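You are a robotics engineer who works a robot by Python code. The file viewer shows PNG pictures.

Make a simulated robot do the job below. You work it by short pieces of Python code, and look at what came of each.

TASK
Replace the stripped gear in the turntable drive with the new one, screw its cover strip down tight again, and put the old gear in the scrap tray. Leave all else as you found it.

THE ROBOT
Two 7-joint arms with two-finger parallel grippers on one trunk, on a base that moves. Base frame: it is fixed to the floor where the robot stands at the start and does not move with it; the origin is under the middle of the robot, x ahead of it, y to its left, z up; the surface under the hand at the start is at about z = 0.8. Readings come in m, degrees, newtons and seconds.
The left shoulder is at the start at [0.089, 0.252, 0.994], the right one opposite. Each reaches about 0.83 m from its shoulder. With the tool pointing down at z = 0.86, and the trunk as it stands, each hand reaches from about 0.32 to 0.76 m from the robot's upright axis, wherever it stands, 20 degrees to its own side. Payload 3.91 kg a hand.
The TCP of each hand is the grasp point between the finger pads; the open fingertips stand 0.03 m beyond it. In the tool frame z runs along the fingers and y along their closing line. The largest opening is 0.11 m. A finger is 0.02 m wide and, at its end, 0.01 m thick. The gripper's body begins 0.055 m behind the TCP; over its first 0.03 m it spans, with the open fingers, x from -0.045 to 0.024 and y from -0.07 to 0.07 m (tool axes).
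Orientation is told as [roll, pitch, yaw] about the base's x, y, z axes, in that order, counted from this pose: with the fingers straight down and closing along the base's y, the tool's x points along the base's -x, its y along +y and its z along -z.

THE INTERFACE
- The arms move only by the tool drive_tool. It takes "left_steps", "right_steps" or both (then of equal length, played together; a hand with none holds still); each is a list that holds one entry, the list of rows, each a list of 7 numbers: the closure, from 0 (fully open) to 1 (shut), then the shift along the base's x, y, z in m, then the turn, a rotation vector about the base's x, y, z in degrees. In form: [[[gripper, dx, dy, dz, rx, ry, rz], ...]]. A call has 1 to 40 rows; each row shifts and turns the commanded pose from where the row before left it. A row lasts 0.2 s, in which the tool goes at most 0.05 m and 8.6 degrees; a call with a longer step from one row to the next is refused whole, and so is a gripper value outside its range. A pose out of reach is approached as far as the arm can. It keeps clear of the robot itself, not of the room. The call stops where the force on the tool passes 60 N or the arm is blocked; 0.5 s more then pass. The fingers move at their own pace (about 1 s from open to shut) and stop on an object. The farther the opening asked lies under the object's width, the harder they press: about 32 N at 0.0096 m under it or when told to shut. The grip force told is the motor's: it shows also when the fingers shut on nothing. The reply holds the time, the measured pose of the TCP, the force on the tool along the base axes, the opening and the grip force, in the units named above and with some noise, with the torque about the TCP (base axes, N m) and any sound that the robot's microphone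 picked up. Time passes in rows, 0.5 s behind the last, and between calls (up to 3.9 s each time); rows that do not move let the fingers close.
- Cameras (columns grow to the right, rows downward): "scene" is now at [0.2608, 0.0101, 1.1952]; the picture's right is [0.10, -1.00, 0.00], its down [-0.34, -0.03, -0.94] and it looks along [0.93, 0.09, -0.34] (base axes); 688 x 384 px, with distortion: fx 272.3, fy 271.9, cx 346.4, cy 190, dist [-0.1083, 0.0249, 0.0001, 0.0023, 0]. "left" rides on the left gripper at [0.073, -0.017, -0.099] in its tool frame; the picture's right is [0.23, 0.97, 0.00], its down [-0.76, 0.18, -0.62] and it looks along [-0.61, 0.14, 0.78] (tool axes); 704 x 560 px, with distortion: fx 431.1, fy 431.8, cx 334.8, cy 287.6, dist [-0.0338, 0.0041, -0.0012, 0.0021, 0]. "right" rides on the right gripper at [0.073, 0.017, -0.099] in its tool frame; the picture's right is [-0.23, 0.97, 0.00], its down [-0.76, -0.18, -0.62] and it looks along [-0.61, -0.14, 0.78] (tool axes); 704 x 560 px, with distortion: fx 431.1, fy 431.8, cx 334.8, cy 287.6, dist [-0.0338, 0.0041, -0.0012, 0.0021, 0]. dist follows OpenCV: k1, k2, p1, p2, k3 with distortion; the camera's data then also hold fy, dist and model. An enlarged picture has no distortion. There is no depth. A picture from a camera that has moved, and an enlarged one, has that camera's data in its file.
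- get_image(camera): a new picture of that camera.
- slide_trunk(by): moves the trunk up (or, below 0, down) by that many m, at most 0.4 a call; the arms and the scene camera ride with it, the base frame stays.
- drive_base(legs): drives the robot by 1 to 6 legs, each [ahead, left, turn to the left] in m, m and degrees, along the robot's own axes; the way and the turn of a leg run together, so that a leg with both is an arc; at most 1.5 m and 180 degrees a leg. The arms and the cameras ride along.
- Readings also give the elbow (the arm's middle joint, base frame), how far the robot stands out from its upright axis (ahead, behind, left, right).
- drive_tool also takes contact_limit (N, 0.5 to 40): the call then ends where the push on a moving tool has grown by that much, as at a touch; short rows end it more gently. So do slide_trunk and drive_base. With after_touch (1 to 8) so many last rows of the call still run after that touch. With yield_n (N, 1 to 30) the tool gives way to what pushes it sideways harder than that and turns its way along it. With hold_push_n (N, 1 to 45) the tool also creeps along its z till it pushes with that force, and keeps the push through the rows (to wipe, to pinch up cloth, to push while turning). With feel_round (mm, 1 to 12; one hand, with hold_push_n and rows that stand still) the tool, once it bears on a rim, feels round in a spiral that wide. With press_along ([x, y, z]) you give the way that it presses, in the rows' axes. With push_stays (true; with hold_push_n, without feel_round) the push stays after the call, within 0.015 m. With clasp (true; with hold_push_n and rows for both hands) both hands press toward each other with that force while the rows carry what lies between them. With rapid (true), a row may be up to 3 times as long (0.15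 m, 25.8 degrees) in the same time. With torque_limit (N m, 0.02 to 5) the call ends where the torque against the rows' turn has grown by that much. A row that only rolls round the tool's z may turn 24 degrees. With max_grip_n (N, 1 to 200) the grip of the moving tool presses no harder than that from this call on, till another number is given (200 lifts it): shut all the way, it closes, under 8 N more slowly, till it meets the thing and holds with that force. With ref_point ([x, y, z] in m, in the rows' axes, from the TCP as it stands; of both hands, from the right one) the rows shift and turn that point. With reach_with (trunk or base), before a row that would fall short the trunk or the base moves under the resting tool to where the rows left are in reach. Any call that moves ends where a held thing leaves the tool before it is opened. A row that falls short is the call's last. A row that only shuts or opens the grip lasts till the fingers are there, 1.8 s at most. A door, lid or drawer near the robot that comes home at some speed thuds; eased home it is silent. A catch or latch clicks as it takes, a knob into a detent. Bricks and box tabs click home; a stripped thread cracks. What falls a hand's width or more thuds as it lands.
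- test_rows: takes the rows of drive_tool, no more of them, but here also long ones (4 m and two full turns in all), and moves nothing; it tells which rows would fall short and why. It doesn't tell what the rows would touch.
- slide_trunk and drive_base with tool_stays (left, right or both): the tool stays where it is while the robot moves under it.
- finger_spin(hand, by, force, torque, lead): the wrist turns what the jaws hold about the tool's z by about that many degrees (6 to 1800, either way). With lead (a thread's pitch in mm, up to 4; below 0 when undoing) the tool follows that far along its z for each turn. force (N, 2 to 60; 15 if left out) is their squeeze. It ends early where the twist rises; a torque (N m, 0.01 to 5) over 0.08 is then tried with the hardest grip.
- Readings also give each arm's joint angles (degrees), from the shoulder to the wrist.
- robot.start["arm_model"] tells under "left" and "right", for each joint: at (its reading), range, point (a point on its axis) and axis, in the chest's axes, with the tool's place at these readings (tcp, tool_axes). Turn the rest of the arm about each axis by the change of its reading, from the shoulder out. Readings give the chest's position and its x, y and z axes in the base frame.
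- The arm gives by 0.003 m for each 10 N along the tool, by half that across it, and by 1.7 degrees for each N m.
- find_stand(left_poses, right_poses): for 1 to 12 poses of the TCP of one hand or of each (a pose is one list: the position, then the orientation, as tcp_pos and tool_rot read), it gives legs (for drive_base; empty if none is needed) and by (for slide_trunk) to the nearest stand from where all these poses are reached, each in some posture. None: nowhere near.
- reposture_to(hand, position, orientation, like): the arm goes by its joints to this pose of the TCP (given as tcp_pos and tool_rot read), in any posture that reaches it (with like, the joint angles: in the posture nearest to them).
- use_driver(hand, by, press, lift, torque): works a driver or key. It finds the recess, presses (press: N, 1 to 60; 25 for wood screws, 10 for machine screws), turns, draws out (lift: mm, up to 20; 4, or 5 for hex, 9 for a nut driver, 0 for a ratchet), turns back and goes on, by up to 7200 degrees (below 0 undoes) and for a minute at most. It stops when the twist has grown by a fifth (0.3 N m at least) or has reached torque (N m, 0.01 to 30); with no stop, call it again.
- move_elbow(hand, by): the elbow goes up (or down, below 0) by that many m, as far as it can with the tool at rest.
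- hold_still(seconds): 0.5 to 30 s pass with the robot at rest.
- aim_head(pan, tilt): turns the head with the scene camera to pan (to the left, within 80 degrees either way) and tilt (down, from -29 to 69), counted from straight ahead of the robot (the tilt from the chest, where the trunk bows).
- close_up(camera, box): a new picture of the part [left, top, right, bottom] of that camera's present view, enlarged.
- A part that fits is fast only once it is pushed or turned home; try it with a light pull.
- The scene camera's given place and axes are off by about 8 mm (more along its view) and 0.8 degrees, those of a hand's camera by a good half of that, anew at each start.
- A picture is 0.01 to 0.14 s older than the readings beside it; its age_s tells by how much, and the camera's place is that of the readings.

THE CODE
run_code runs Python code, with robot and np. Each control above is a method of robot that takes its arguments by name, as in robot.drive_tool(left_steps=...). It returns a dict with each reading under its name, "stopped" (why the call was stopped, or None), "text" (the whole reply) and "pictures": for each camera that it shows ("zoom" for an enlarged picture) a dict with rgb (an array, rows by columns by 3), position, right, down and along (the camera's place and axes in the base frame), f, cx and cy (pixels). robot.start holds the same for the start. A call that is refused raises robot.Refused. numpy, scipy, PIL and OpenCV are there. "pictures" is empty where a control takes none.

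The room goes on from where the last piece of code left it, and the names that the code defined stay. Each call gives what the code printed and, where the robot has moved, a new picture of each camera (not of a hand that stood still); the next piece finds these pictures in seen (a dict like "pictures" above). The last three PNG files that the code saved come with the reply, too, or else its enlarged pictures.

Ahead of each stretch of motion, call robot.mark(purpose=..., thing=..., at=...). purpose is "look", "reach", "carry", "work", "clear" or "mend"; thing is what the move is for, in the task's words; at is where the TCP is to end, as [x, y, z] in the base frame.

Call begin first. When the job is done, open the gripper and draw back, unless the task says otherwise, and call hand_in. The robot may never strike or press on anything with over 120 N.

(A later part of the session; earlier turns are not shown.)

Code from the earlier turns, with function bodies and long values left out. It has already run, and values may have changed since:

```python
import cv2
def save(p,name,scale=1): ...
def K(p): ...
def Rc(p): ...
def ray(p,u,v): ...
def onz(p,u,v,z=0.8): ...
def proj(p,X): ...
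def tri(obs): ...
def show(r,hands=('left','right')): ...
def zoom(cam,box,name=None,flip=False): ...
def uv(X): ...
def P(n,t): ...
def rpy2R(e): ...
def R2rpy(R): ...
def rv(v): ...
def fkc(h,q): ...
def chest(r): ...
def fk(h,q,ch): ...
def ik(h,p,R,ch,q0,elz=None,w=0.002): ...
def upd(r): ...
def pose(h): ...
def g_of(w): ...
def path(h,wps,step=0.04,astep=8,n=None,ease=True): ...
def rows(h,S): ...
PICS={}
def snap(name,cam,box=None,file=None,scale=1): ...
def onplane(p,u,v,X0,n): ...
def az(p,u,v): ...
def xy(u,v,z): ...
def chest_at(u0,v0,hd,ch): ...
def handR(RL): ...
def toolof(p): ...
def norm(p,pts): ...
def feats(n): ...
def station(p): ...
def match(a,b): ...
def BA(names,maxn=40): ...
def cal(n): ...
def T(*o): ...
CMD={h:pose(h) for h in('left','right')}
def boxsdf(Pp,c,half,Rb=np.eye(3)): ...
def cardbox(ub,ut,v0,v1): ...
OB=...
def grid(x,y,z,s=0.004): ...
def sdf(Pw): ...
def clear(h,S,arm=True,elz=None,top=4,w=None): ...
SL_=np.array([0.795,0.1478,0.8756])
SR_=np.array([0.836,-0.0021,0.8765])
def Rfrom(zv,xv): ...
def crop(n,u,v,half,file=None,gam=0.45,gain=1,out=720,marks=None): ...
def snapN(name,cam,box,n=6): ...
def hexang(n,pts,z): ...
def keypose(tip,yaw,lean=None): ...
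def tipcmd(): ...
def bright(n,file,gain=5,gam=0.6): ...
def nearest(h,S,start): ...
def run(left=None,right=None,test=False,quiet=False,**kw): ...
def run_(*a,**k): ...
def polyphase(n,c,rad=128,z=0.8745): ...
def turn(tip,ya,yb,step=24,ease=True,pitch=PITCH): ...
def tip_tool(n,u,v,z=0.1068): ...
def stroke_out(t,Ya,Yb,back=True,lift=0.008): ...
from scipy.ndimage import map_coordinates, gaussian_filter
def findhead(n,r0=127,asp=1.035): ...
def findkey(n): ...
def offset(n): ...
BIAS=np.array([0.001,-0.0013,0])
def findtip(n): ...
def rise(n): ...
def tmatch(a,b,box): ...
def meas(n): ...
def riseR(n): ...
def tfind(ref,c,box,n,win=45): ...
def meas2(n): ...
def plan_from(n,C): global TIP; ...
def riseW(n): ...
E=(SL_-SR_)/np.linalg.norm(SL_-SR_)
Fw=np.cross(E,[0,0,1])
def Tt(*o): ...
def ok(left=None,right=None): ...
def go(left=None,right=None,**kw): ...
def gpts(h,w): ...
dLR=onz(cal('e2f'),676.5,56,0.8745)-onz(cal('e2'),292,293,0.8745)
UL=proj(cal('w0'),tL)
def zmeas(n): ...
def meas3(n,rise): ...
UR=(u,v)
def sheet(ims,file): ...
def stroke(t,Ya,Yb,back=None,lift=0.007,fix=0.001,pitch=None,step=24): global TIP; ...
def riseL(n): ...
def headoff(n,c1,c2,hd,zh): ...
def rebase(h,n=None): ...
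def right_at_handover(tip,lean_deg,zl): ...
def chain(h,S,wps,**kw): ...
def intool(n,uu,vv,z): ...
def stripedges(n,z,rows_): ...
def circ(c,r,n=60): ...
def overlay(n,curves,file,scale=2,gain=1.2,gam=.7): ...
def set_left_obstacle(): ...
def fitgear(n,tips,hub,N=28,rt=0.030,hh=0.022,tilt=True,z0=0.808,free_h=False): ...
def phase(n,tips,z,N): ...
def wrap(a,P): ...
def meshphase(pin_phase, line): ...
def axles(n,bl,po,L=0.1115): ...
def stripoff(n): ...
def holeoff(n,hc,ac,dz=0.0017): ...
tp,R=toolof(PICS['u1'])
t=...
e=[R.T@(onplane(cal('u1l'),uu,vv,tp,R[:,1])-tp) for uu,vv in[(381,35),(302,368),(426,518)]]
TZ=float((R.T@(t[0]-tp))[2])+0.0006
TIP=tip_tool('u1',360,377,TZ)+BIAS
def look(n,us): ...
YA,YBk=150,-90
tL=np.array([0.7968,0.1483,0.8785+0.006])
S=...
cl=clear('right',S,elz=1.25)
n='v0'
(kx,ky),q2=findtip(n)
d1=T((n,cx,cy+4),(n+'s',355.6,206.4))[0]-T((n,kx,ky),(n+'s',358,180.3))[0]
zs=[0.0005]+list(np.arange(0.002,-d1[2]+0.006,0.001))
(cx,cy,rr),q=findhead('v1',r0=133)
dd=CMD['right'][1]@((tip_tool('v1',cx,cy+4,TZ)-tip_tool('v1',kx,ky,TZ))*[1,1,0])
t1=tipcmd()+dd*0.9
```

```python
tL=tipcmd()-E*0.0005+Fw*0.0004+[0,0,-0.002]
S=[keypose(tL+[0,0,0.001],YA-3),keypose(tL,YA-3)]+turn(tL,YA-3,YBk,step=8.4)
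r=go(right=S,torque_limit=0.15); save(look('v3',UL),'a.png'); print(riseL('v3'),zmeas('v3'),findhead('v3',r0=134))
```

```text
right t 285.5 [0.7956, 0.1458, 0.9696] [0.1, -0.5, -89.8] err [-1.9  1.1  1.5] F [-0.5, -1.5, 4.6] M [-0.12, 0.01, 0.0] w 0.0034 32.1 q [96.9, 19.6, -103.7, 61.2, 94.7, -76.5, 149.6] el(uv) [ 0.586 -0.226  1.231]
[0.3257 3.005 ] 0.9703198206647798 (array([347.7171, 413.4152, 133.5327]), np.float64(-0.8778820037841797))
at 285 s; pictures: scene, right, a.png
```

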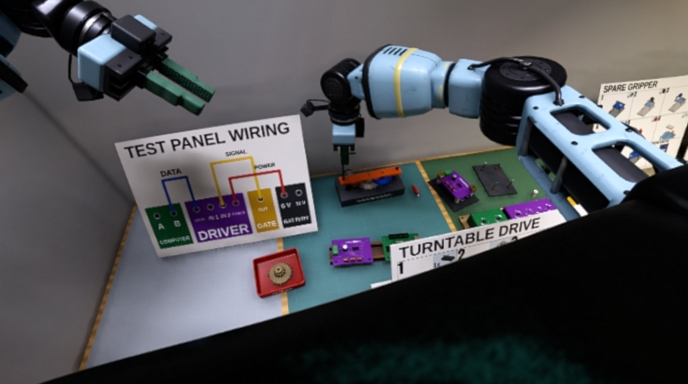

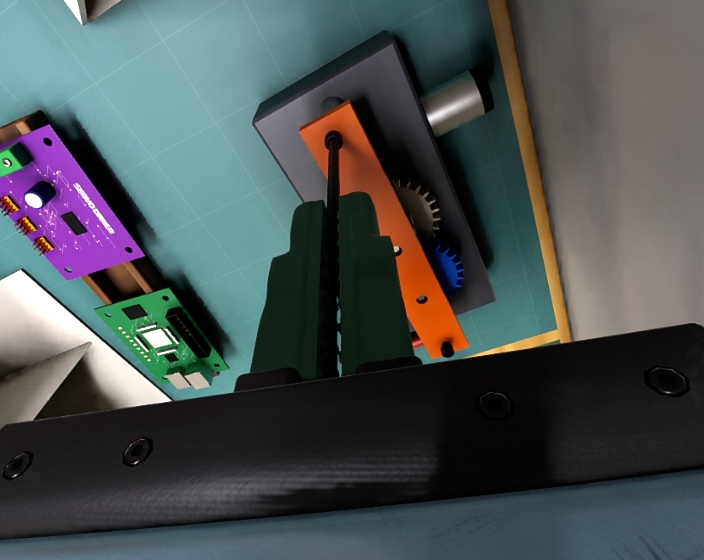

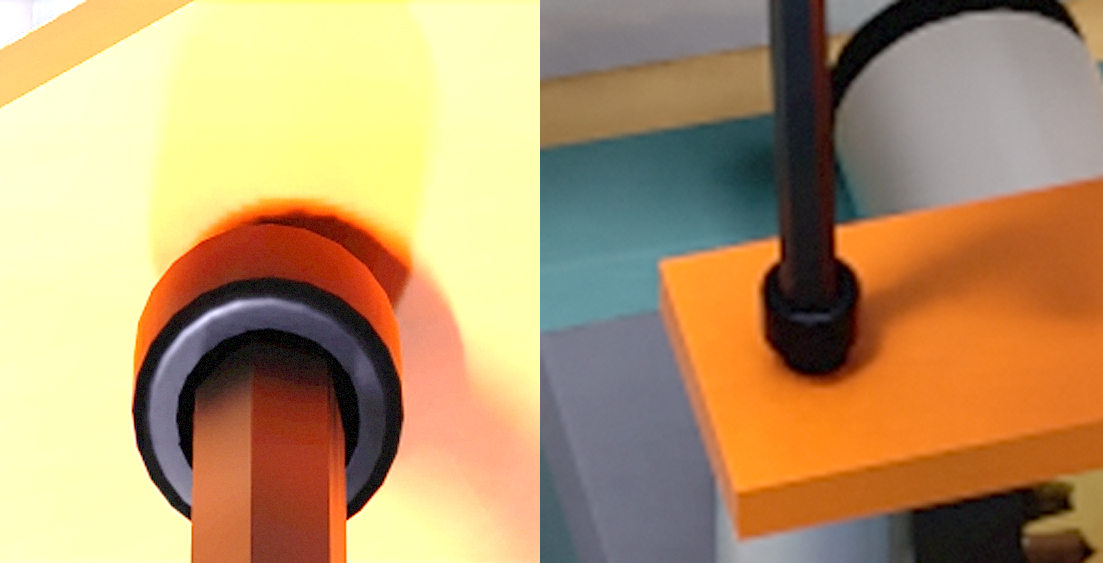

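```python
YA=158
def riseL(n):
    p=cal('j2s'); J=np.array([proj(p,SL_+a*0.001)-proj(p,SL_) for a in(E,np.array([0,0,1]))]).T
    ref=tmatch('i1s',n+'s',(222,212,270,262)); a=tmatch('i1s',n+'s',(333,214,348,244))-ref; return np.linalg.solve(J,a)
print([(n,riseL(n).round(2).tolist()) for n in('j0','j1','j2','j3','j4','j5','j6','j7','v0','v2','v3')])
ZB=0.9667  # TCP height with the key at the socket's floor, screw home
def meas4(n,rise):
    (cx,cy,rr),q=findhead(n,r0=130); (kx,ky),q2=findtip(n); h=zmeas(n)-ZB-rise
    tip=tip_tool(n,kx,ky,TZ)+BIAS; X=tip_tool(n,cx,cy,TZ-0.0025+h)+BIAS; d=(X-tip)*[1,1,0]; d[2]=h
    return tip,CMD['right'][1]@d,(round(float(q),2),round(float(q2),2),round((134/rr-1)*0.195/0.86,4))
tL=tipcmd()+[0,0,0.001]; CL=tL[:2]-[0,0.0006]
S=[keypose(tL+[0,0,0.001],YBk+2),keypose(tL+[0,0,0.005],YBk+6),keypose(tL+[0,0,0.0075],YBk+8)]+turn(np.r_[CL,tL[2]+0.0075],YBk+8,YA,pitch=0)
r=go(right=S,rapid=True); last='x0'; ims=[look(last,UL)]; rs=riseL(last)[1]; print(riseL(last))
for i in range(1,4):
    tip,d,q=meas4(last,rs/1000); TIP=tip; s=tipcmd()+d; print(tip,d,q,s)
    if np.linalg.norm(s[:2]-CL)>0.0025 or q[0]>-0.6 or q[1]>-0.38: print('check'); break
    CL=0.7*CL+0.3*s[:2]; tL=np.r_[0.5*CL+0.5*s[:2],s[2]-0.0008]
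    S,tL=stroke(tL,YA,YBk,back=YA,fix=0.0004); r=go(right=S,rapid=True); last='x%d'%i; ims.append(look(last,UL)); new_=riseL(last); print('rise',new_)
    if rs-new_[1]<0.25: rs=new_[1]; print('did not go down'); break
    rs=new_[1]
sheet(ims,'a.png')
```

```text
[('j0', [0.07, 0.46]), ('j1', [0.08, 1.13]), ('j2', [0.09, 1.54]), ('j3', [0.15, 2.04]), ('j4', [0.04, 2.83]), ('j5', [0.05, 3.31]), ('j6', [0.08, 3.82]), ('j7', [-0.24, 3.86]), ('v0', [0.0, 4.26]), ('v2', [0.2, 4.21]), ('v3', [0.29, 3.78])]
right t 288.6 [0.7928, 0.1496, 0.9764] [0.0, -0.2, 158.6] err [-0.4 -0.3 -0.2] F [0.3, 0.0, -0.3] M [-0.02, -0.01, 0.01] w 0.0034 32.1 q [95.8, 20.2, -99.3, 62.7, 91.8, -78.9, -97.7] el(uv) [ 0.583 -0.232  1.225]
[0.0555 3.2828]
[ 0.0038 -0.0004  0.0962] [-0.0001  0.0005 -0.0063] (-0.86, -0.49, np.float64(0.0064)) [0.7968 0.1494 0.8741]
right t 294.7 [0.7928, 0.1511, 0.9753] [0.1, -0.2, 158.5] err [-0.3  0.9 -0.7] F [0.0, -0.4, 0.5] M [0.0, 0.0, -0.01] w 0.0034 31.8 q [95.5, 20.1, -98.9, 62.7, 91.4, -79.1, -97.4] el(uv) [ 0.586 -0.228  1.222]
rise [-0.005   2.7014]
[ 0.0047 -0.0003  0.0962] [-0.0011  0.001  -0.0066] (-0.85, -0.49, np.float64(0.0054)) [0.7964 0.1498 0.8732]
right t 301.0 [0.7914, 0.1497, 0.974] [0.0, 0.0, 158.4] err [-0.6 -1.3 -1.1] F [0.4, 0.3, -0.4] M [0.02, 0.01, -0.04] w 0.0034 32.0 q [95.2, 20.2, -98.8, 62.9, 91.2, -79.0, -97.2] el(uv) [ 0.582 -0.229  1.219]
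rise [0.0636 2.1245]
[ 0.0045 -0.0003  0.0962] [ 0.0009 -0.0001 -0.0051] (-0.86, -0.41, np.float64(0.003)) [0.7971 0.1495 0.8737]
right t 307.1 [0.7915, 0.1498, 0.9741] [0.2, -0.1, 158.5] err [-1.  -1.  -1.5] F [-0.6, 0.4, 0.0] M [-0.01, 0.01, 0.0] w 0.0034 32.2 q [95.2, 20.1, -98.5, 62.7, 91.0, -79.3, -97.3] el(uv) [ 0.586 -0.23   1.223]
rise [0.0685 1.5647]
at 307 s; pictures: scene, right, a.png
```

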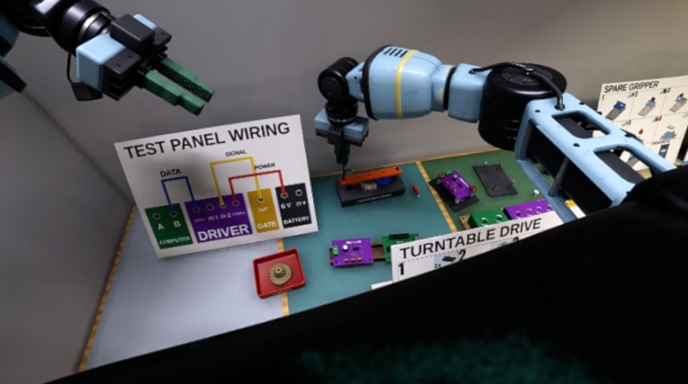

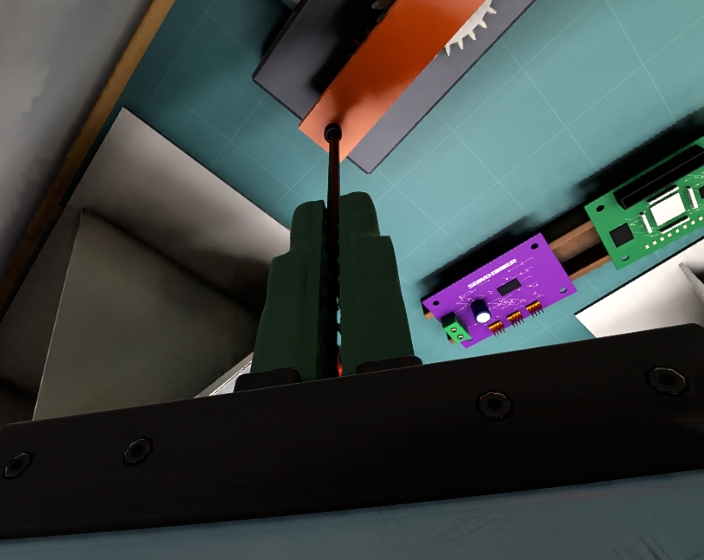

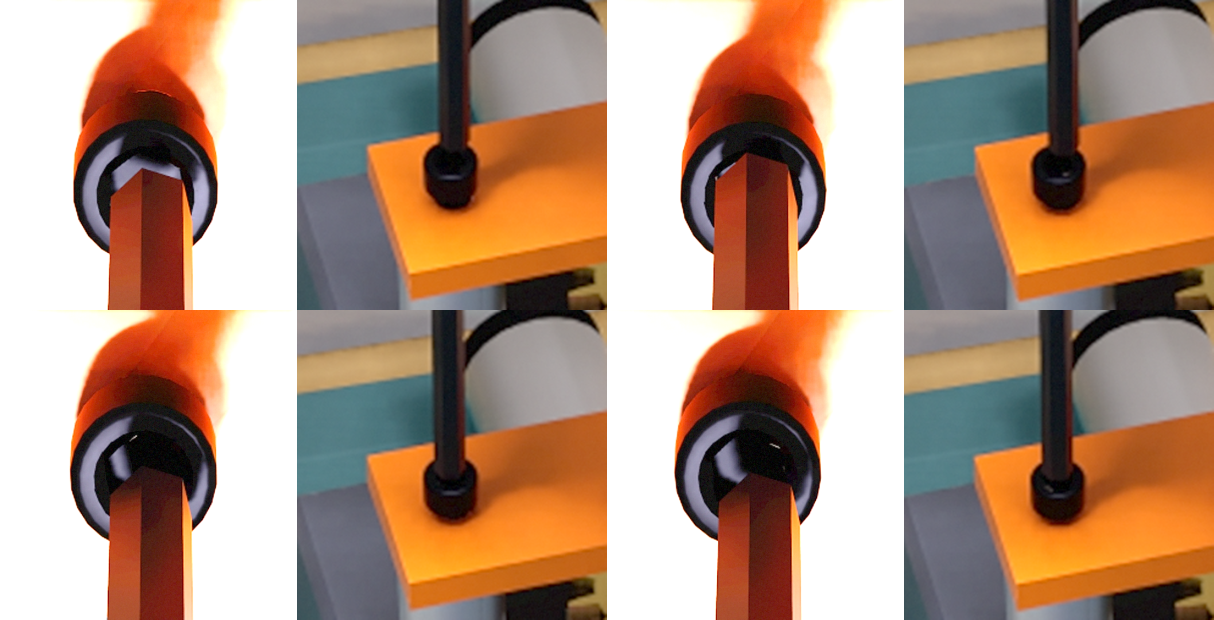

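```python
ims=[]
for i in(4,5):
    tip,d,q=meas4(last,rs/1000); TIP=tip; s=tipcmd()+d; print(tip,d,q,s)
    assert not(np.linalg.norm(s[:2]-CL)>0.0025 or q[0]>-0.6 or q[1]>-0.35) and rs>0.8
    CL=0.7*CL+0.3*s[:2]; tL=np.r_[0.5*CL+0.5*s[:2],s[2]-0.0008]
    if i==4:
        S,tL=stroke(tL,YA,YBk,back=YA,fix=0.0003,lift=0.008); r=go(right=S,rapid=True); last='x4'; ims.append(look(last,UL)); rs=riseL(last)[1]; print('rise',rs)
    else:
        S,tL=stroke(tL,YA,YBk,fix=0.0003,lift=0.009)
        tR=np.r_[CL-dLR[:2],tL[2]+0.0008+0.0037+0.003+0.005]; a=tL+[0,0,0.016]; b=tR+[0,0,0.006]
        S+=[keypose(a,YBk+18)]
        fs=np.linspace(0,1,12)[1:]; S+=[keypose(a+(b-a)*(3*f*f-2*f**3),YBk+18+(YA-8-YBk-18)*f) for f in fs]+[keypose(tR+[0,0,0.002],YA),keypose(tR,YA)]
        cl=clear('right',S,arm=False); print(len(S),cl); assert cl[0][0][1][0]>0.005
        r=go(right=S,rapid=True)
ims.append(look('y0',UR)); save(ims[-1],'a.png')
snapN('x5s','scene',[UL[0]-18,UL[1]-10,UL[0]+18,UL[1]+10],2); print('left rise',riseL('x5'))
```

```text
[ 0.0041 -0.0003  0.0962] [ 0.001   0.0001 -0.0065] (-0.85, -0.44, np.float64(0.0041)) [0.7975 0.1497 0.8729]
right t 313.5 [0.793, 0.1512, 0.9737] [0.1, 0.1, 158.3] err [-0.2  0.3 -2.1] F [-0.4, 0.2, 0.7] M [0.02, 0.03, -0.02] w 0.0034 32.0 q [94.5, 19.9, -97.9, 62.1, 90.2, -79.4, -97.4] el(uv) [ 0.584 -0.225  1.219]
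rise 0.9954239361142377
[ 0.0036 -0.0004  0.0962] [-0.0006 -0.0001 -0.0052] (-0.87, -0.47, np.float64(0.0051)) [0.7961 0.1498 0.8743]
32 ([(('cam', 'W'), (0.0064, 13)), (('rail', 'W'), (0.0151, 2)), (('cam', 'wall'), (0.0156, 30)), (('rail', 'wall'), (0.0199, 26))], None)
right t 320.2 [0.8354, 0.0005, 0.9806] [-0.2, -0.2, 158.4] err [-0.  -0.9 -1.1] F [0.6, 0.0, 0.5] M [-0.02, 0.03, 0.03] w 0.0034 32.5 q [95.9, 37.9, -98.9, 67.3, 91.9, -78.6, -110.7] el(uv) [ 0.552 -0.327  1.234]
left rise [0.1523 1.1361]
at 320 s; pictures: scene, right, a.png
```

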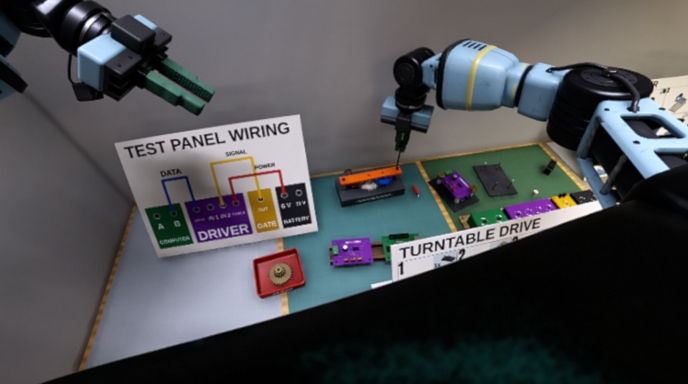

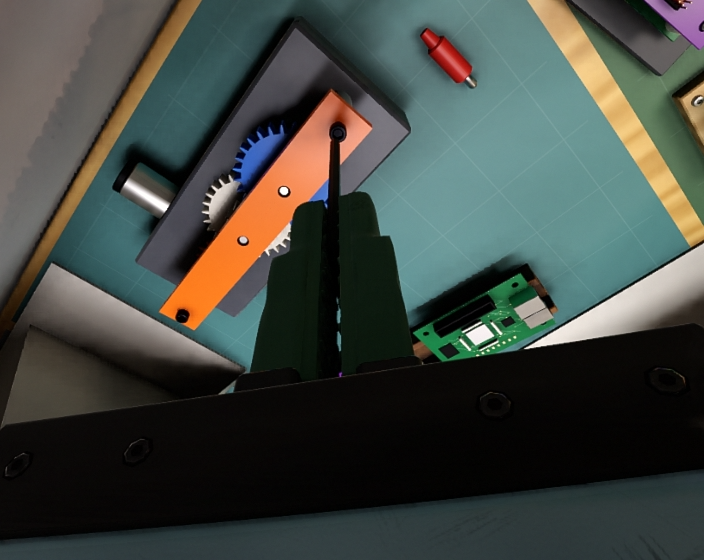

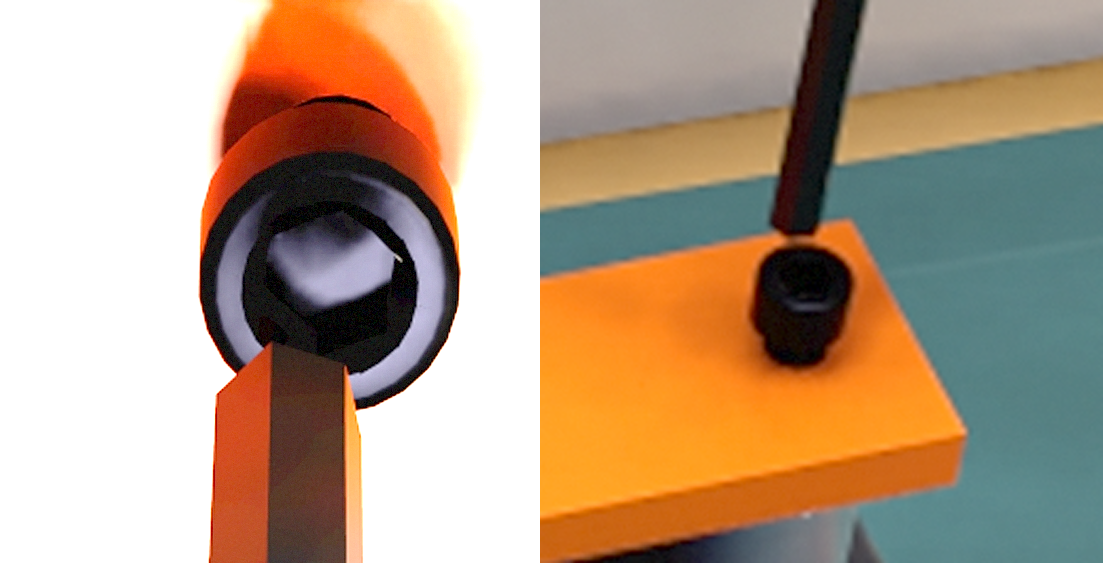

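```python
n='y0'; (cx,cy,rr),q=findhead(n,r0=130); (kx,ky),q2=findtip(n); print(cx,cy,rr,q,kx,ky,q2)
d1=T((n,cx,cy+4),(n+'s',348.3,202.7))[0]-T((n,kx,ky),(n+'s',344.2,179.9))[0]; TIP=tip_tool(n,kx,ky,TZ)+BIAS; print(d1,TIP,meas4(n,0.004),hexang(n,[(347,244),(412,211),(470,248)],0.876))
assert np.linalg.norm(d1[:2])<0.005 and -0.01<d1[2]<-0.003
t1=tipcmd()+d1+[0,0,0.0015]
robot.mark(purpose="work",thing="right screw of the cover strip",at=keypose(t1+[0,0,-0.008],143)[0].tolist())
r=go(right=path('right',[keypose(t1,143)],n=3)); save(look('y1',UR),'a.png'); print(meas4('y1',0.004))
def riseR(n):
    p=cal('f4s'); J=np.array([proj(p,SR_+a*0.001)-proj(p,SR_) for a in(E,np.array([0,0,1]))]).T
    ref=tmatch('e2s',n+'s',(362,312,420,378)); a=tmatch('e2s',n+'s',(326,214,342,242))-ref; return np.linalg.solve(J,a)
print([(n,riseR(n).round(2).tolist()) for n in('e3','e7','e8','e9_0','e9_1','e9_2','e9_3','f1','f2_0','f4','y0','y1')])
```

```text
409.43784587905895 283.6850784350605 129.3087137099119 -0.9197429418563843 369.0 416.0 -0.47436917
[ 0.0005 -0.0019 -0.007 ] [ 0.0027 -0.0003  0.0962] (array([ 0.0027, -0.0003,  0.0962]), array([ 0.0006, -0.002 , -0.0095]), (-0.92, -0.47, np.float64(0.0082))) (np.float64(22.86817016927993), np.float64(0.002233708362643477))
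right t 321.3 [0.8359, 0.0005, 0.9735] [0.0, -0.2, 143.1] err [-0.3  0.3 -2.8] F [0.6, 0.4, 0.0] M [0.0, 0.02, 0.0] w 0.0034 31.8 q [94.8, 37.7, -98.3, 66.4, 91.3, -78.3, -96.1] el(uv) [ 0.553 -0.328  1.223]
(array([ 0.0026, -0.0004,  0.0962]), array([-0.0003,  0.0003, -0.0028]), (-0.86, -0.33, np.float64(0.0041)))
[('e3', [-0.0, 0.1]), ('e7', [-0.0, -0.12]), ('e8', [0.03, 0.35]), ('e9_0', [0.04, 1.14]), ('e9_1', [0.02, 1.37]), ('e9_2', [0.04, 1.83]), ('e9_3', [0.05, 2.47]), ('f1', [0.01, 2.93]), ('f2_0', [0.01, 3.34]), ('f4', [-0.37, 3.83]), ('y0', [0.04, 3.37]), ('y1', [0.02, 3.76])]
at 321 s; pictures: scene, right, a.png
```

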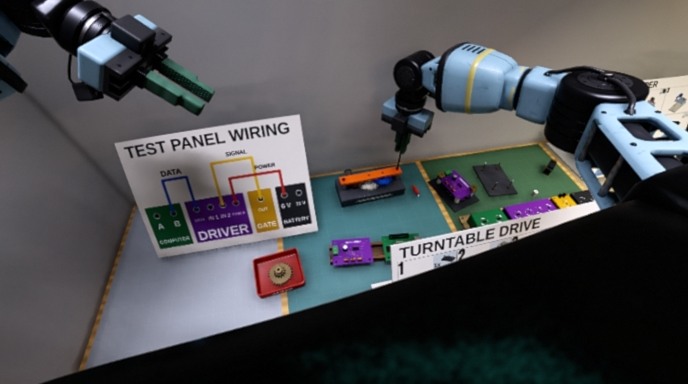

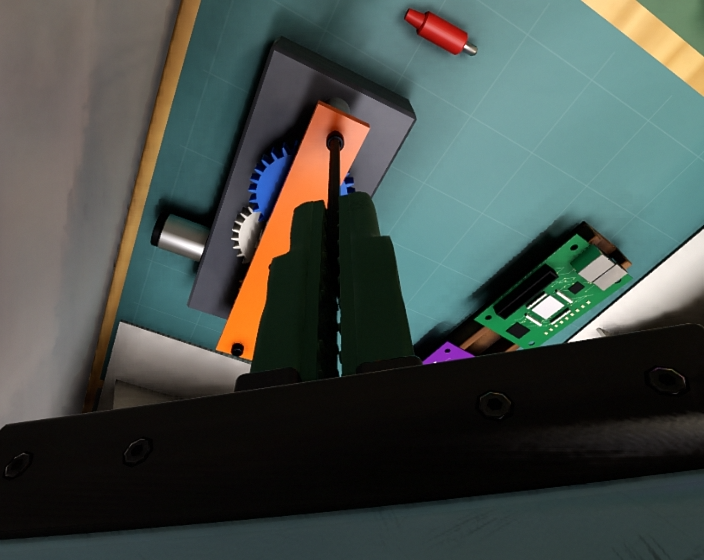

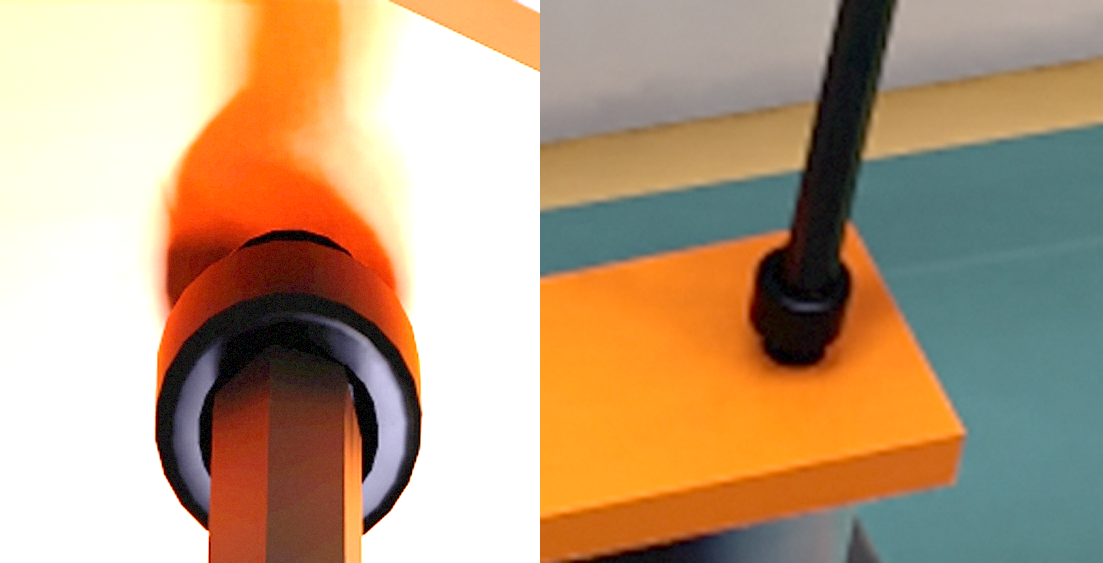

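```python
def riseR(n):
    p=cal('f4s'); J=np.array([proj(p,SR_+a*0.001)-proj(p,SR_) for a in(E,np.array([0,0,1]))]).T
    ref=tmatch('e2s',n+'s',(395,250,440,305)); a=tmatch('e2s',n+'s',(326,208,342,240))-ref; return np.linalg.solve(J,a)
print([(n,riseR(n).round(2).tolist()) for n in('e3','e7','e8','e9_0','e9_1','e9_2','e9_3','f1','f2_0','f4','y0','y1')])
t1=tipcmd()
r=go(right=[keypose(t1-[0,0,z],143) for z in [0.001,0.002,0.003,0.004,0.005,0.006,0.007]],contact_limit=4); print(tipcmd()-t1); im1=look('y2',UR); print(riseR('y2'),zmeas('y2'))
ims=[im1]
if zmeas('y2')<0.972:
    tR=tipcmd()+[0,0,-0.002]; CR=tR[:2].copy()
    S=[keypose(tR+[0,0,0.001],143),keypose(tR,143)]+turn(tR,143,YBk,step=8.4)
    r=go(right=S,torque_limit=0.15); ims.append(look('y3',UR)); print(riseR('y3'),zmeas('y3'))
sheet(ims,'a.png')
```

```text
[('e3', [0.01, 0.07]), ('e7', [0.11, 0.04]), ('e8', [0.06, 0.63]), ('e9_0', [0.02, 1.29]), ('e9_1', [0.06, 1.64]), ('e9_2', [0.08, 2.12]), ('e9_3', [0.0, 2.78]), ('f1', [0.08, 3.26]), ('f2_0', [0.03, 3.64]), ('f4', [-0.36, 3.58]), ('y0', [0.36, 3.55]), ('y1', [0.35, 3.81])]
right t 323.1 [0.8368, -0.0004, 0.9693] [0.0, -0.2, 143.1] err [ 0.6 -0.6  0. ] F [0.3, 1.0, 0.1] M [0.01, -0.04, -0.06] w 0.0034 32.0 q [94.5, 37.7, -98.2, 66.4, 91.1, -78.0, -96.0] el(uv) [ 0.553 -0.324  1.221]
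  >> stopped in row 7 (right hand): the force on the tool changed by as much as was asked; the commanded pose now lies on the row's line, as far along as the tool got
[ 0.     0.    -0.007]
[0.3632 3.5498] 0.9696446759414665
right t 329.7 [0.8383, -0.0041, 0.9698] [0.2, -0.1, -89.6] err [-0.5 -0.3  3. ] F [0.7, -0.4, 5.1] M [-0.06, -0.07, 0.03] w 0.0034 31.8 q [94.1, 37.8, -97.9, 65.7, 90.5, -78.2, 136.2] el(uv) [ 0.553 -0.327  1.219]
[0.295  2.9686] 0.9696753433430538
at 330 s; pictures: scene, right, a.png
```

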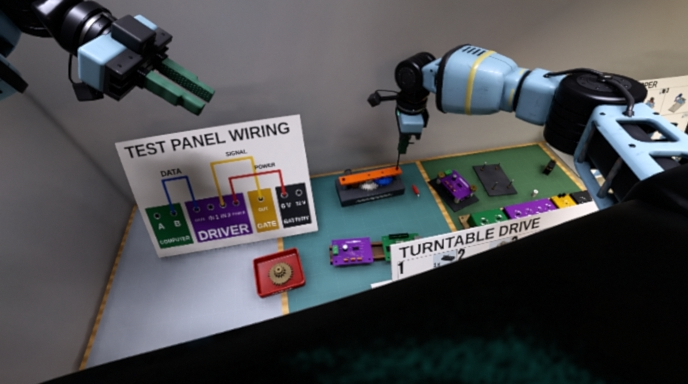

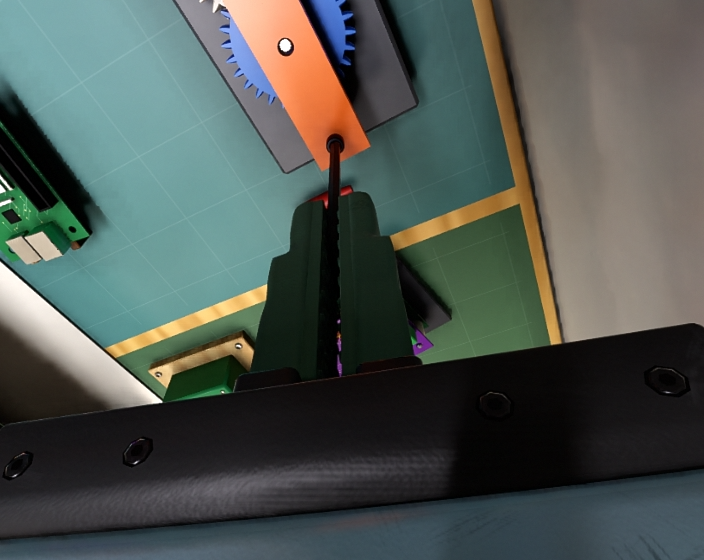

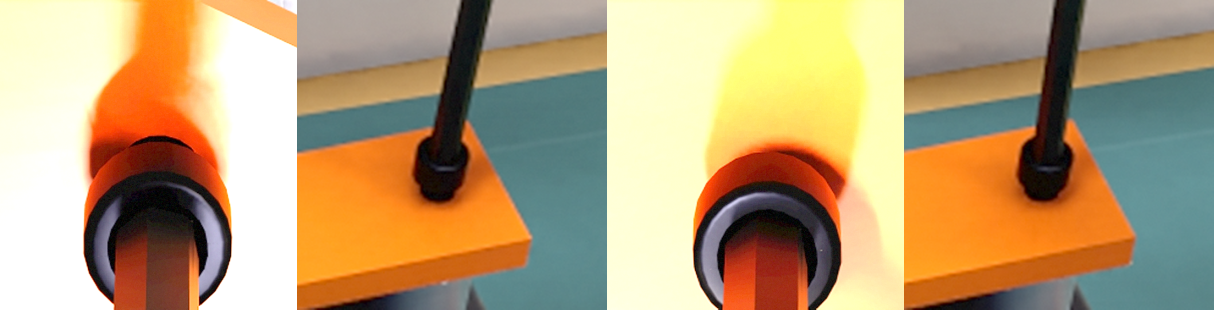

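```python
ZB=0.9659; tR=tipcmd()+[0,0,0.001]
S=[keypose(tR+[0,0,0.001],YBk+2),keypose(tR+[0,0,0.005],YBk+6),keypose(tR+[0,0,0.008],YBk+8)]+turn(tR+[0,0,0.008],YBk+8,YA,pitch=0)
r=go(right=S,rapid=True); last='z0'; ims=[look(last,UR)]; rs=3.6; prev=riseR(last)[1]; print(prev)
for i in range(1,6):
    tip,d,q=meas4(last,rs/1000); TIP=tip; s=tipcmd()+d; print(tip,d,q,s)
    if np.linalg.norm(s[:2]-CR)>0.0028 or q[0]>-0.6 or q[1]>-0.35: print('check'); break
    CR=0.7*CR+0.3*s[:2]; tR=np.r_[0.5*CR+0.5*s[:2],s[2]-0.0008]
    S,tR=stroke(tR,YA,YBk,back=YA,fix=0.0008,lift=0.008); r=go(right=S,rapid=True); last='z%d'%i; ims.append(look(last,UR)); new_=riseR(last); print('rise',new_)
    if prev-new_[1]<0.2: print('did not go down'); break
    prev=new_[1]; rs-=0.535
sheet(ims,'a.png'); print(rs)
```

```text
right t 332.9 [0.8363, -0.0007, 0.978] [0.0, 0.0, 158.3] err [ 0.4 -0.3  2.2] F [0.9, -0.3, 0.0] M [0.01, -0.03, 0.01] w 0.0034 31.3 q [94.4, 38.1, -97.0, 66.9, 90.3, -79.3, -110.8] el(uv) [ 0.549 -0.327  1.227]
2.8420551847148916
[ 0.0021 -0.0003  0.0962] [-0.0001  0.0016 -0.0079] (-0.83, -0.47, np.float64(0.0083)) [0.8379 0.0007 0.8716]
right t 339.2 [0.8352, 0.0001, 0.9745] [-0.1, 0.0, 158.4] err [-0.4 -0.6 -0. ] F [-0.2, 0.3, -0.1] M [0.0, -0.02, 0.0] w 0.0034 31.6 q [94.3, 38.0, -96.9, 67.0, 90.1, -79.1, -110.9] el(uv) [ 0.551 -0.328  1.223]
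rise [0.3572 2.2932]
[ 0.0012 -0.0003  0.0962] [ 0.0011 -0.0003 -0.0064] (-0.9, -0.45, np.float64(0.0067)) [0.8379 0.0003 0.8719]
right t 345.4 [0.8362, 0.0, 0.9737] [0.2, -0.1, 158.2] err [-0.1 -0.3 -1.1] F [-0.2, -0.4, -0.3] M [-0.02, 0.0, -0.01] w 0.0034 31.6 q [94.9, 37.8, -97.8, 66.6, 90.8, -78.9, -110.8] el(uv) [ 0.553 -0.325  1.224]
rise [0.3641 2.2945]
did not go down
3.065
at 345 s; pictures: scene, right, a.png
```

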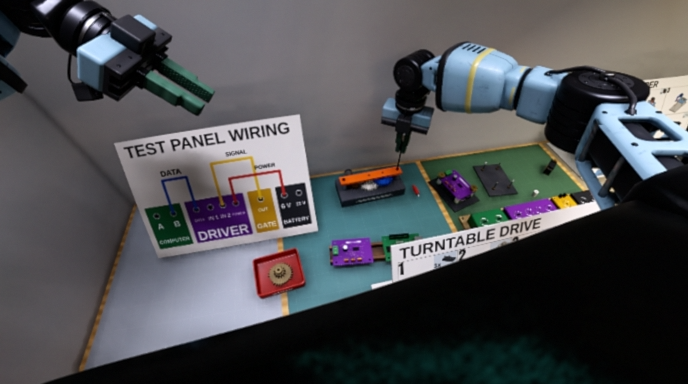

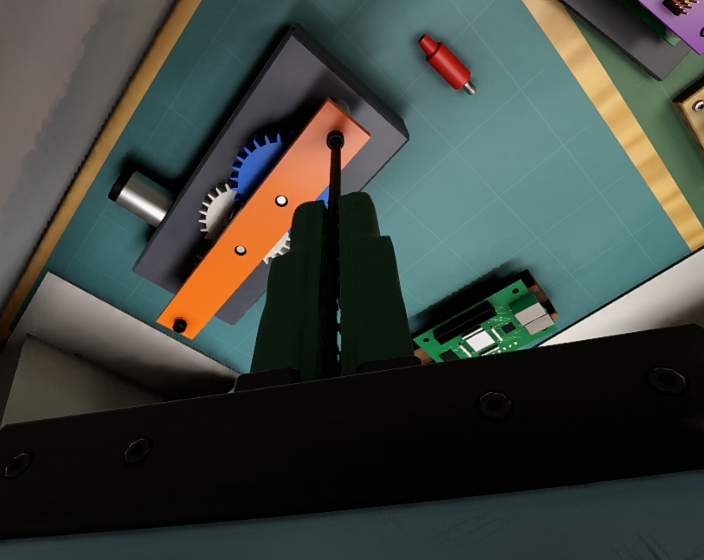

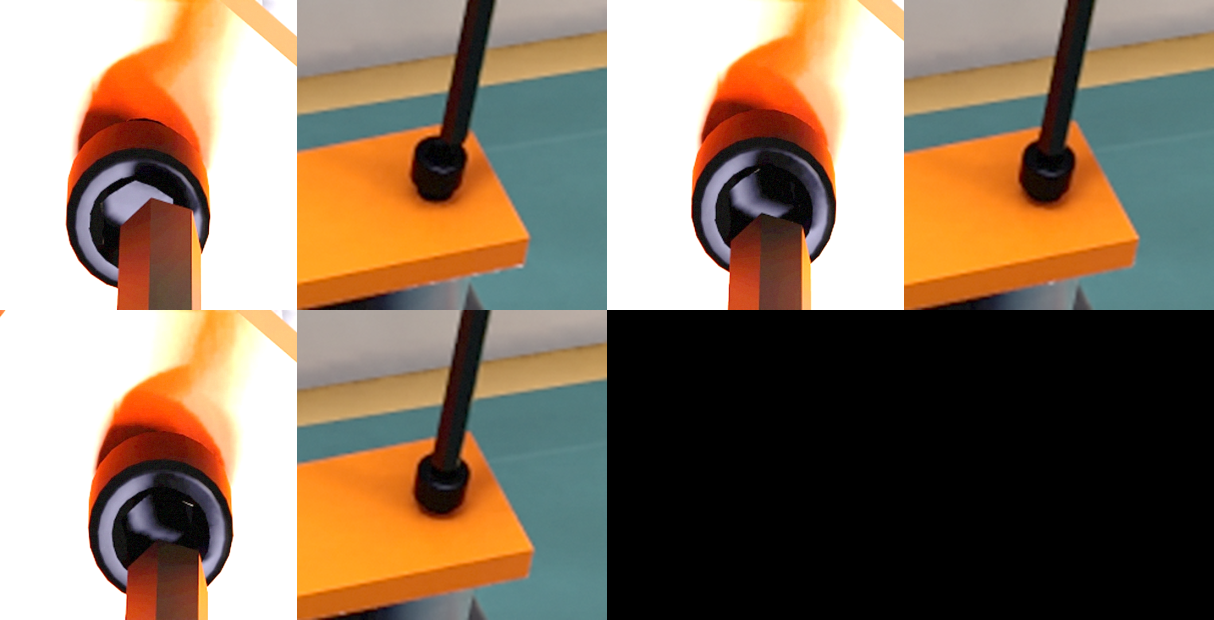

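```python
def rimrow(n,refn,refbox,c):
    ref=tmatch(refn,n+'s',refbox); im=PICS[n+'s']['avg'][:,:,2]; x=int(round(c[0]+ref[0])); y0=int(round(c[1]+ref[1]))
    prof=gaussian_filter(im[y0-19:y0+5,x-6:x+6].mean(1),0.8); i=int(prof[1:-1].argmax())+1; a,b,c_=prof[i-1:i+2]
    return (c[1]-(y0-19+i+0.5*(a-c_)/(a-2*b+c_)-ref[1]))/3.47
rimR=lambda n: rimrow(n,'e2s',(395,250,440,305),(355,233))
rimL=lambda n: rimrow(n,'i1s',(312,285,350,325),(360,237))
print([(n,round(float(rimR(n)),2)) for n in('e2','e3','e7','e8','e9_0','e9_1','e9_2','e9_3','f1','f2_0','f4','y0','y1','y2','y3','z0','z1','z2')])
print([(n,round(float(rimL(n)),2)) for n in('i1','i3','j0','j1','j2','j3','j4','j5','j6','j7','v0','x0','x1','x2','x3','x4','x5')])
ims=[crop(dict(rgb=PICS[n+'s']['avg']),*(np.array([354,228])+tmatch('e2s',n+'s',(395,250,440,305))),36,gam=.6,gain=1.6,out=300) for n in('e2','y0','z0','z1','z2')]
ims2=[crop(dict(rgb=PICS[n+'s']['avg']),*(np.array([357,230])+tmatch('i1s',n+'s',(312,285,350,325))),36,gam=.6,gain=1.6,out=300) for n in('i1','x2','x3','x4','x5')]
im=np.vstack([np.hstack(ims),np.hstack(ims2)]); im[::30,::3]=255; save(im,'a.png')
```

```text
[('e2', 0.21), ('e3', 0.2), ('e7', 0.49), ('e8', 0.9), ('e9_0', 1.38), ('e9_1', 1.92), ('e9_2', 2.42), ('e9_3', 3.05), ('f1', 3.41), ('f2_0', 4.01), ('f4', 4.32), ('y0', 3.75), ('y1', 3.72), ('y2', 3.76), ('y3', 3.37), ('z0', 3.24), ('z1', 2.65), ('z2', 2.15)]
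[('i1', 0.25), ('i3', 0.32), ('j0', 0.42), ('j1', 1.04), ('j2', 1.69), ('j3', 1.97), ('j4', 2.65), ('j5', 3.26), ('j6', 3.74), ('j7', 3.96), ('v0', 3.79), ('x0', 3.44), ('x1', 2.9), ('x2', 2.21), ('x3', 1.71), ('x4', 1.36), ('x5', 0.7)]
at 345 s; pictures: a.png
```

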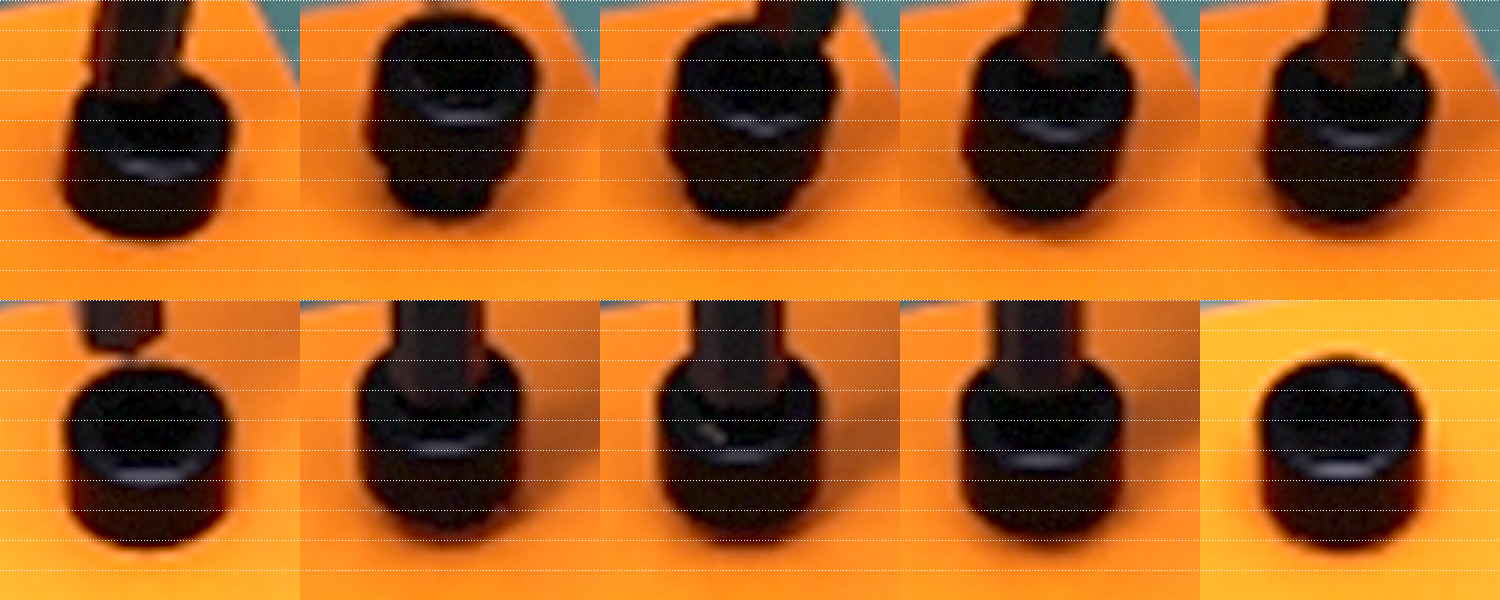

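```python
def look(n,us):
    uu,vv=us
    snapN(n,'right',[314,124,354,156],2); snapN(n+'s','scene',[uu-18,vv-10,uu+18,vv+10],2)
    a=(np.clip(PICS[n]['avg']*4/255,0,1)**.6*255).astype(np.uint8); b=(np.clip(PICS[n+'s']['avg']*1.5/255,0,1)**.6*255).astype(np.uint8)
    b=cv2.resize(b[90:320,240:470],(563,563),interpolation=cv2.INTER_CUBIC); return np.hstack([a[:,80:620],b])
rs=2.35; ims=[]; look('z2',UR); last='z2'
for i in range(3,6):
    if rimR(last)<1.0: break
    tip,d,q=meas4(last,rs/1000); TIP=tip; s=tipcmd()+d; print(tip,d,q,s)
    if np.linalg.norm(s[:2]-CR)>0.0028 or q[0]>-0.6 or q[1]>-0.35: print('check'); break
    CR=0.7*CR+0.3*s[:2]; tR=np.r_[0.5*CR+0.5*s[:2],s[2]-0.0006]
    S,tR=stroke(tR,YA,YBk,back=YA,fix=0.0018,lift=0.008); r=go(right=S,rapid=True); last='z%d'%i; ims.append(look(last,UR)); print('rim',rimR(last)); rs-=0.535
sheet(ims,'a.png'); print(rs,meas4(last,rs/1000))
```

```text
[ 0.0003 -0.0003  0.0962] [ 0.0014 -0.0005 -0.006 ] (-0.88, -0.4, np.float64(0.0073)) [ 0.8381 -0.      0.8725]
right t 351.7 [0.836, -0.0008, 0.9756] [-0.1, 0.1, 158.3] err [-0.8 -0.8 -0. ] F [-0.1, 0.1, 0.4] M [0.02, -0.01, 0.0] w 0.0034 32.4 q [94.9, 38.1, -97.4, 67.2, 90.4, -79.0, -110.6] el(uv) [ 0.555 -0.329  1.224]
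rim 1.710856458982748
[-0.0001 -0.0003  0.0962] [ 0.001   0.     -0.0078] (-0.86, -0.43, np.float64(0.0085)) [0.8378 0.0005 0.8716]
right t 357.8 [0.8367, -0.0015, 0.9755] [0.1, 0.1, 158.0] err [-0.2 -1.7  0.8] F [0.2, 0.7, 0.7] M [-0.01, 0.01, -0.01] w 0.0034 32.0 q [94.4, 37.9, -97.2, 66.6, 90.3, -79.0, -110.8] el(uv) [ 0.553 -0.329  1.222]
rim 1.2449640724995852
[ 0.0001 -0.0003  0.0962] [ 0.0004  0.0006 -0.0081] (-0.87, -0.46, np.float64(0.0094)) [0.8375 0.0012 0.8704]
right t 363.9 [0.8351, -0.0004, 0.9729] [0.1, -0.2, 158.3] err [-1.4 -1.3 -0.6] F [0.6, 0.3, 0.6] M [0.02, 0.0, -0.02] w 0.0033 31.8 q [93.9, 37.8, -96.4, 66.4, 89.9, -79.4, -111.0] el(uv) [ 0.553 -0.326  1.224]
rim 0.7110001803818629
0.7449999999999998 (array([-0.001 , -0.0006,  0.0962]), array([ 0.0026, -0.0014, -0.0062]), (-0.88, -0.39, np.float64(0.007)))
at 364 s; pictures: scene, a.png
```

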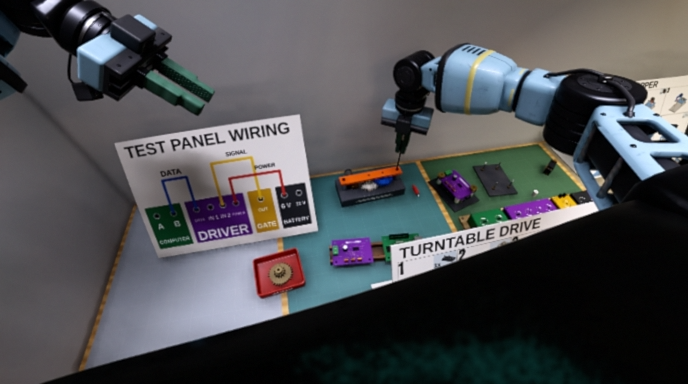

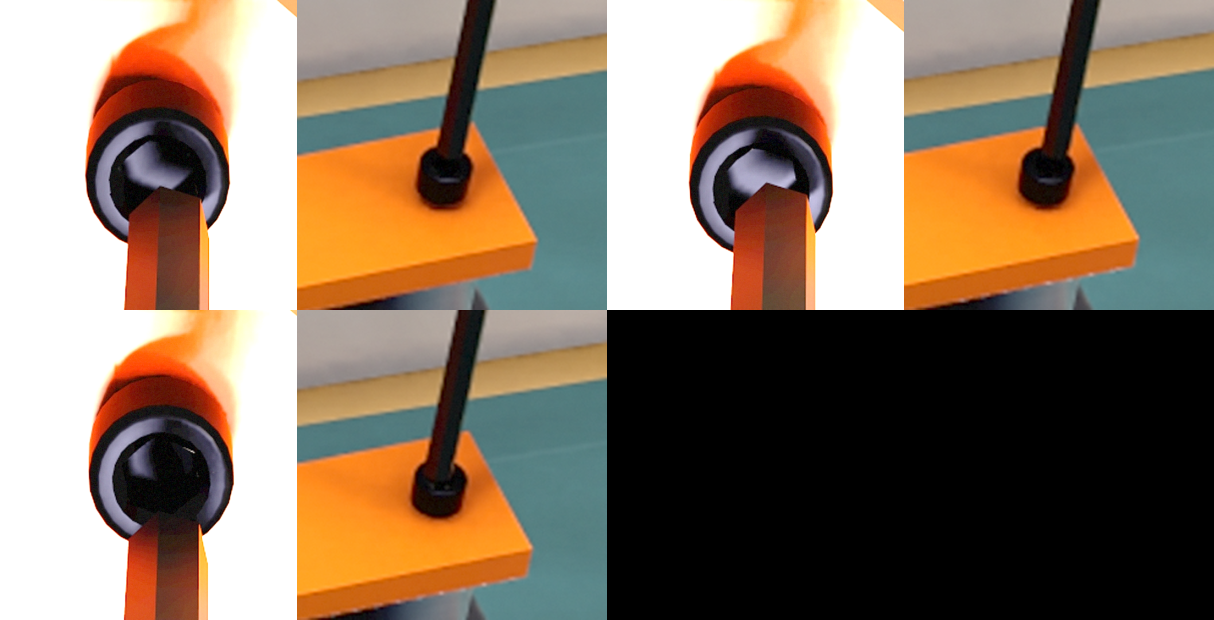

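```python
KLEAN=3.3
def keypose(tip,yaw,lean=None):
    R=rpy2R([0,0,yaw])@rv([0,KLEAN,0]); return (np.array(tip)-R@TIP,R,1.0)
tip,d,q=meas4(last,rs/1000); TIP=tip; s=tipcmd()+d; print(s,CR)
print([(y,int(1000*clear('right',[keypose([0.7968,0.148,0.871],y)],arm=False,top=1)[0][0][1][0]),int(1000*clear('right',[keypose([0.8385,-0.002,0.871],y)],arm=False,top=1)[0][0][1][0])) for y in range(-105,171,15)])
t1=np.r_[0.75*s[:2]+0.25*CR,s[2]+0.005]
r=go(right=path('right',[keypose(t1,YA-2)],n=3)); save(look('A0',UR),'a.png'); print(meas4('A0',rs/1000))
```

```text
[0.8385 0.0004 0.8711] [0.8379 0.0003]
[(-105, 18, 20), (-90, 15, 20), (-75, 14, 21), (-60, 24, 15), (-45, 23, 15), (-30, 27, 20), (-15, 19, 29), (0, 20, 27), (15, 17, 27), (30, 14, 28), (45, 27, 26), (60, 27, 18), (75, 24, 15), (90, 26, 18), (105, 31, 23), (120, 30, 22), (135, 23, 26), (150, 16, 31), (165, 17, 16)]
right t 364.7 [0.8325, 0.0001, 0.9711] [0.0, 3.3, 156.4] err [-1.4 -1.6 -1.1] F [0.7, -0.4, 0.4] M [-0.01, -0.04, 0.02] w 0.0033 32.1 q [94.1, 38.9, -97.3, 70.6, 86.3, -77.6, -105.4] el(uv) [ 0.548 -0.332  1.222]
(array([-0.0009, -0.0006,  0.0962]), array([-0.0002, -0.0002, -0.0043]), (-0.92, -0.45, np.float64(0.007)))
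at 365 s; pictures: scene, right, a.png
```

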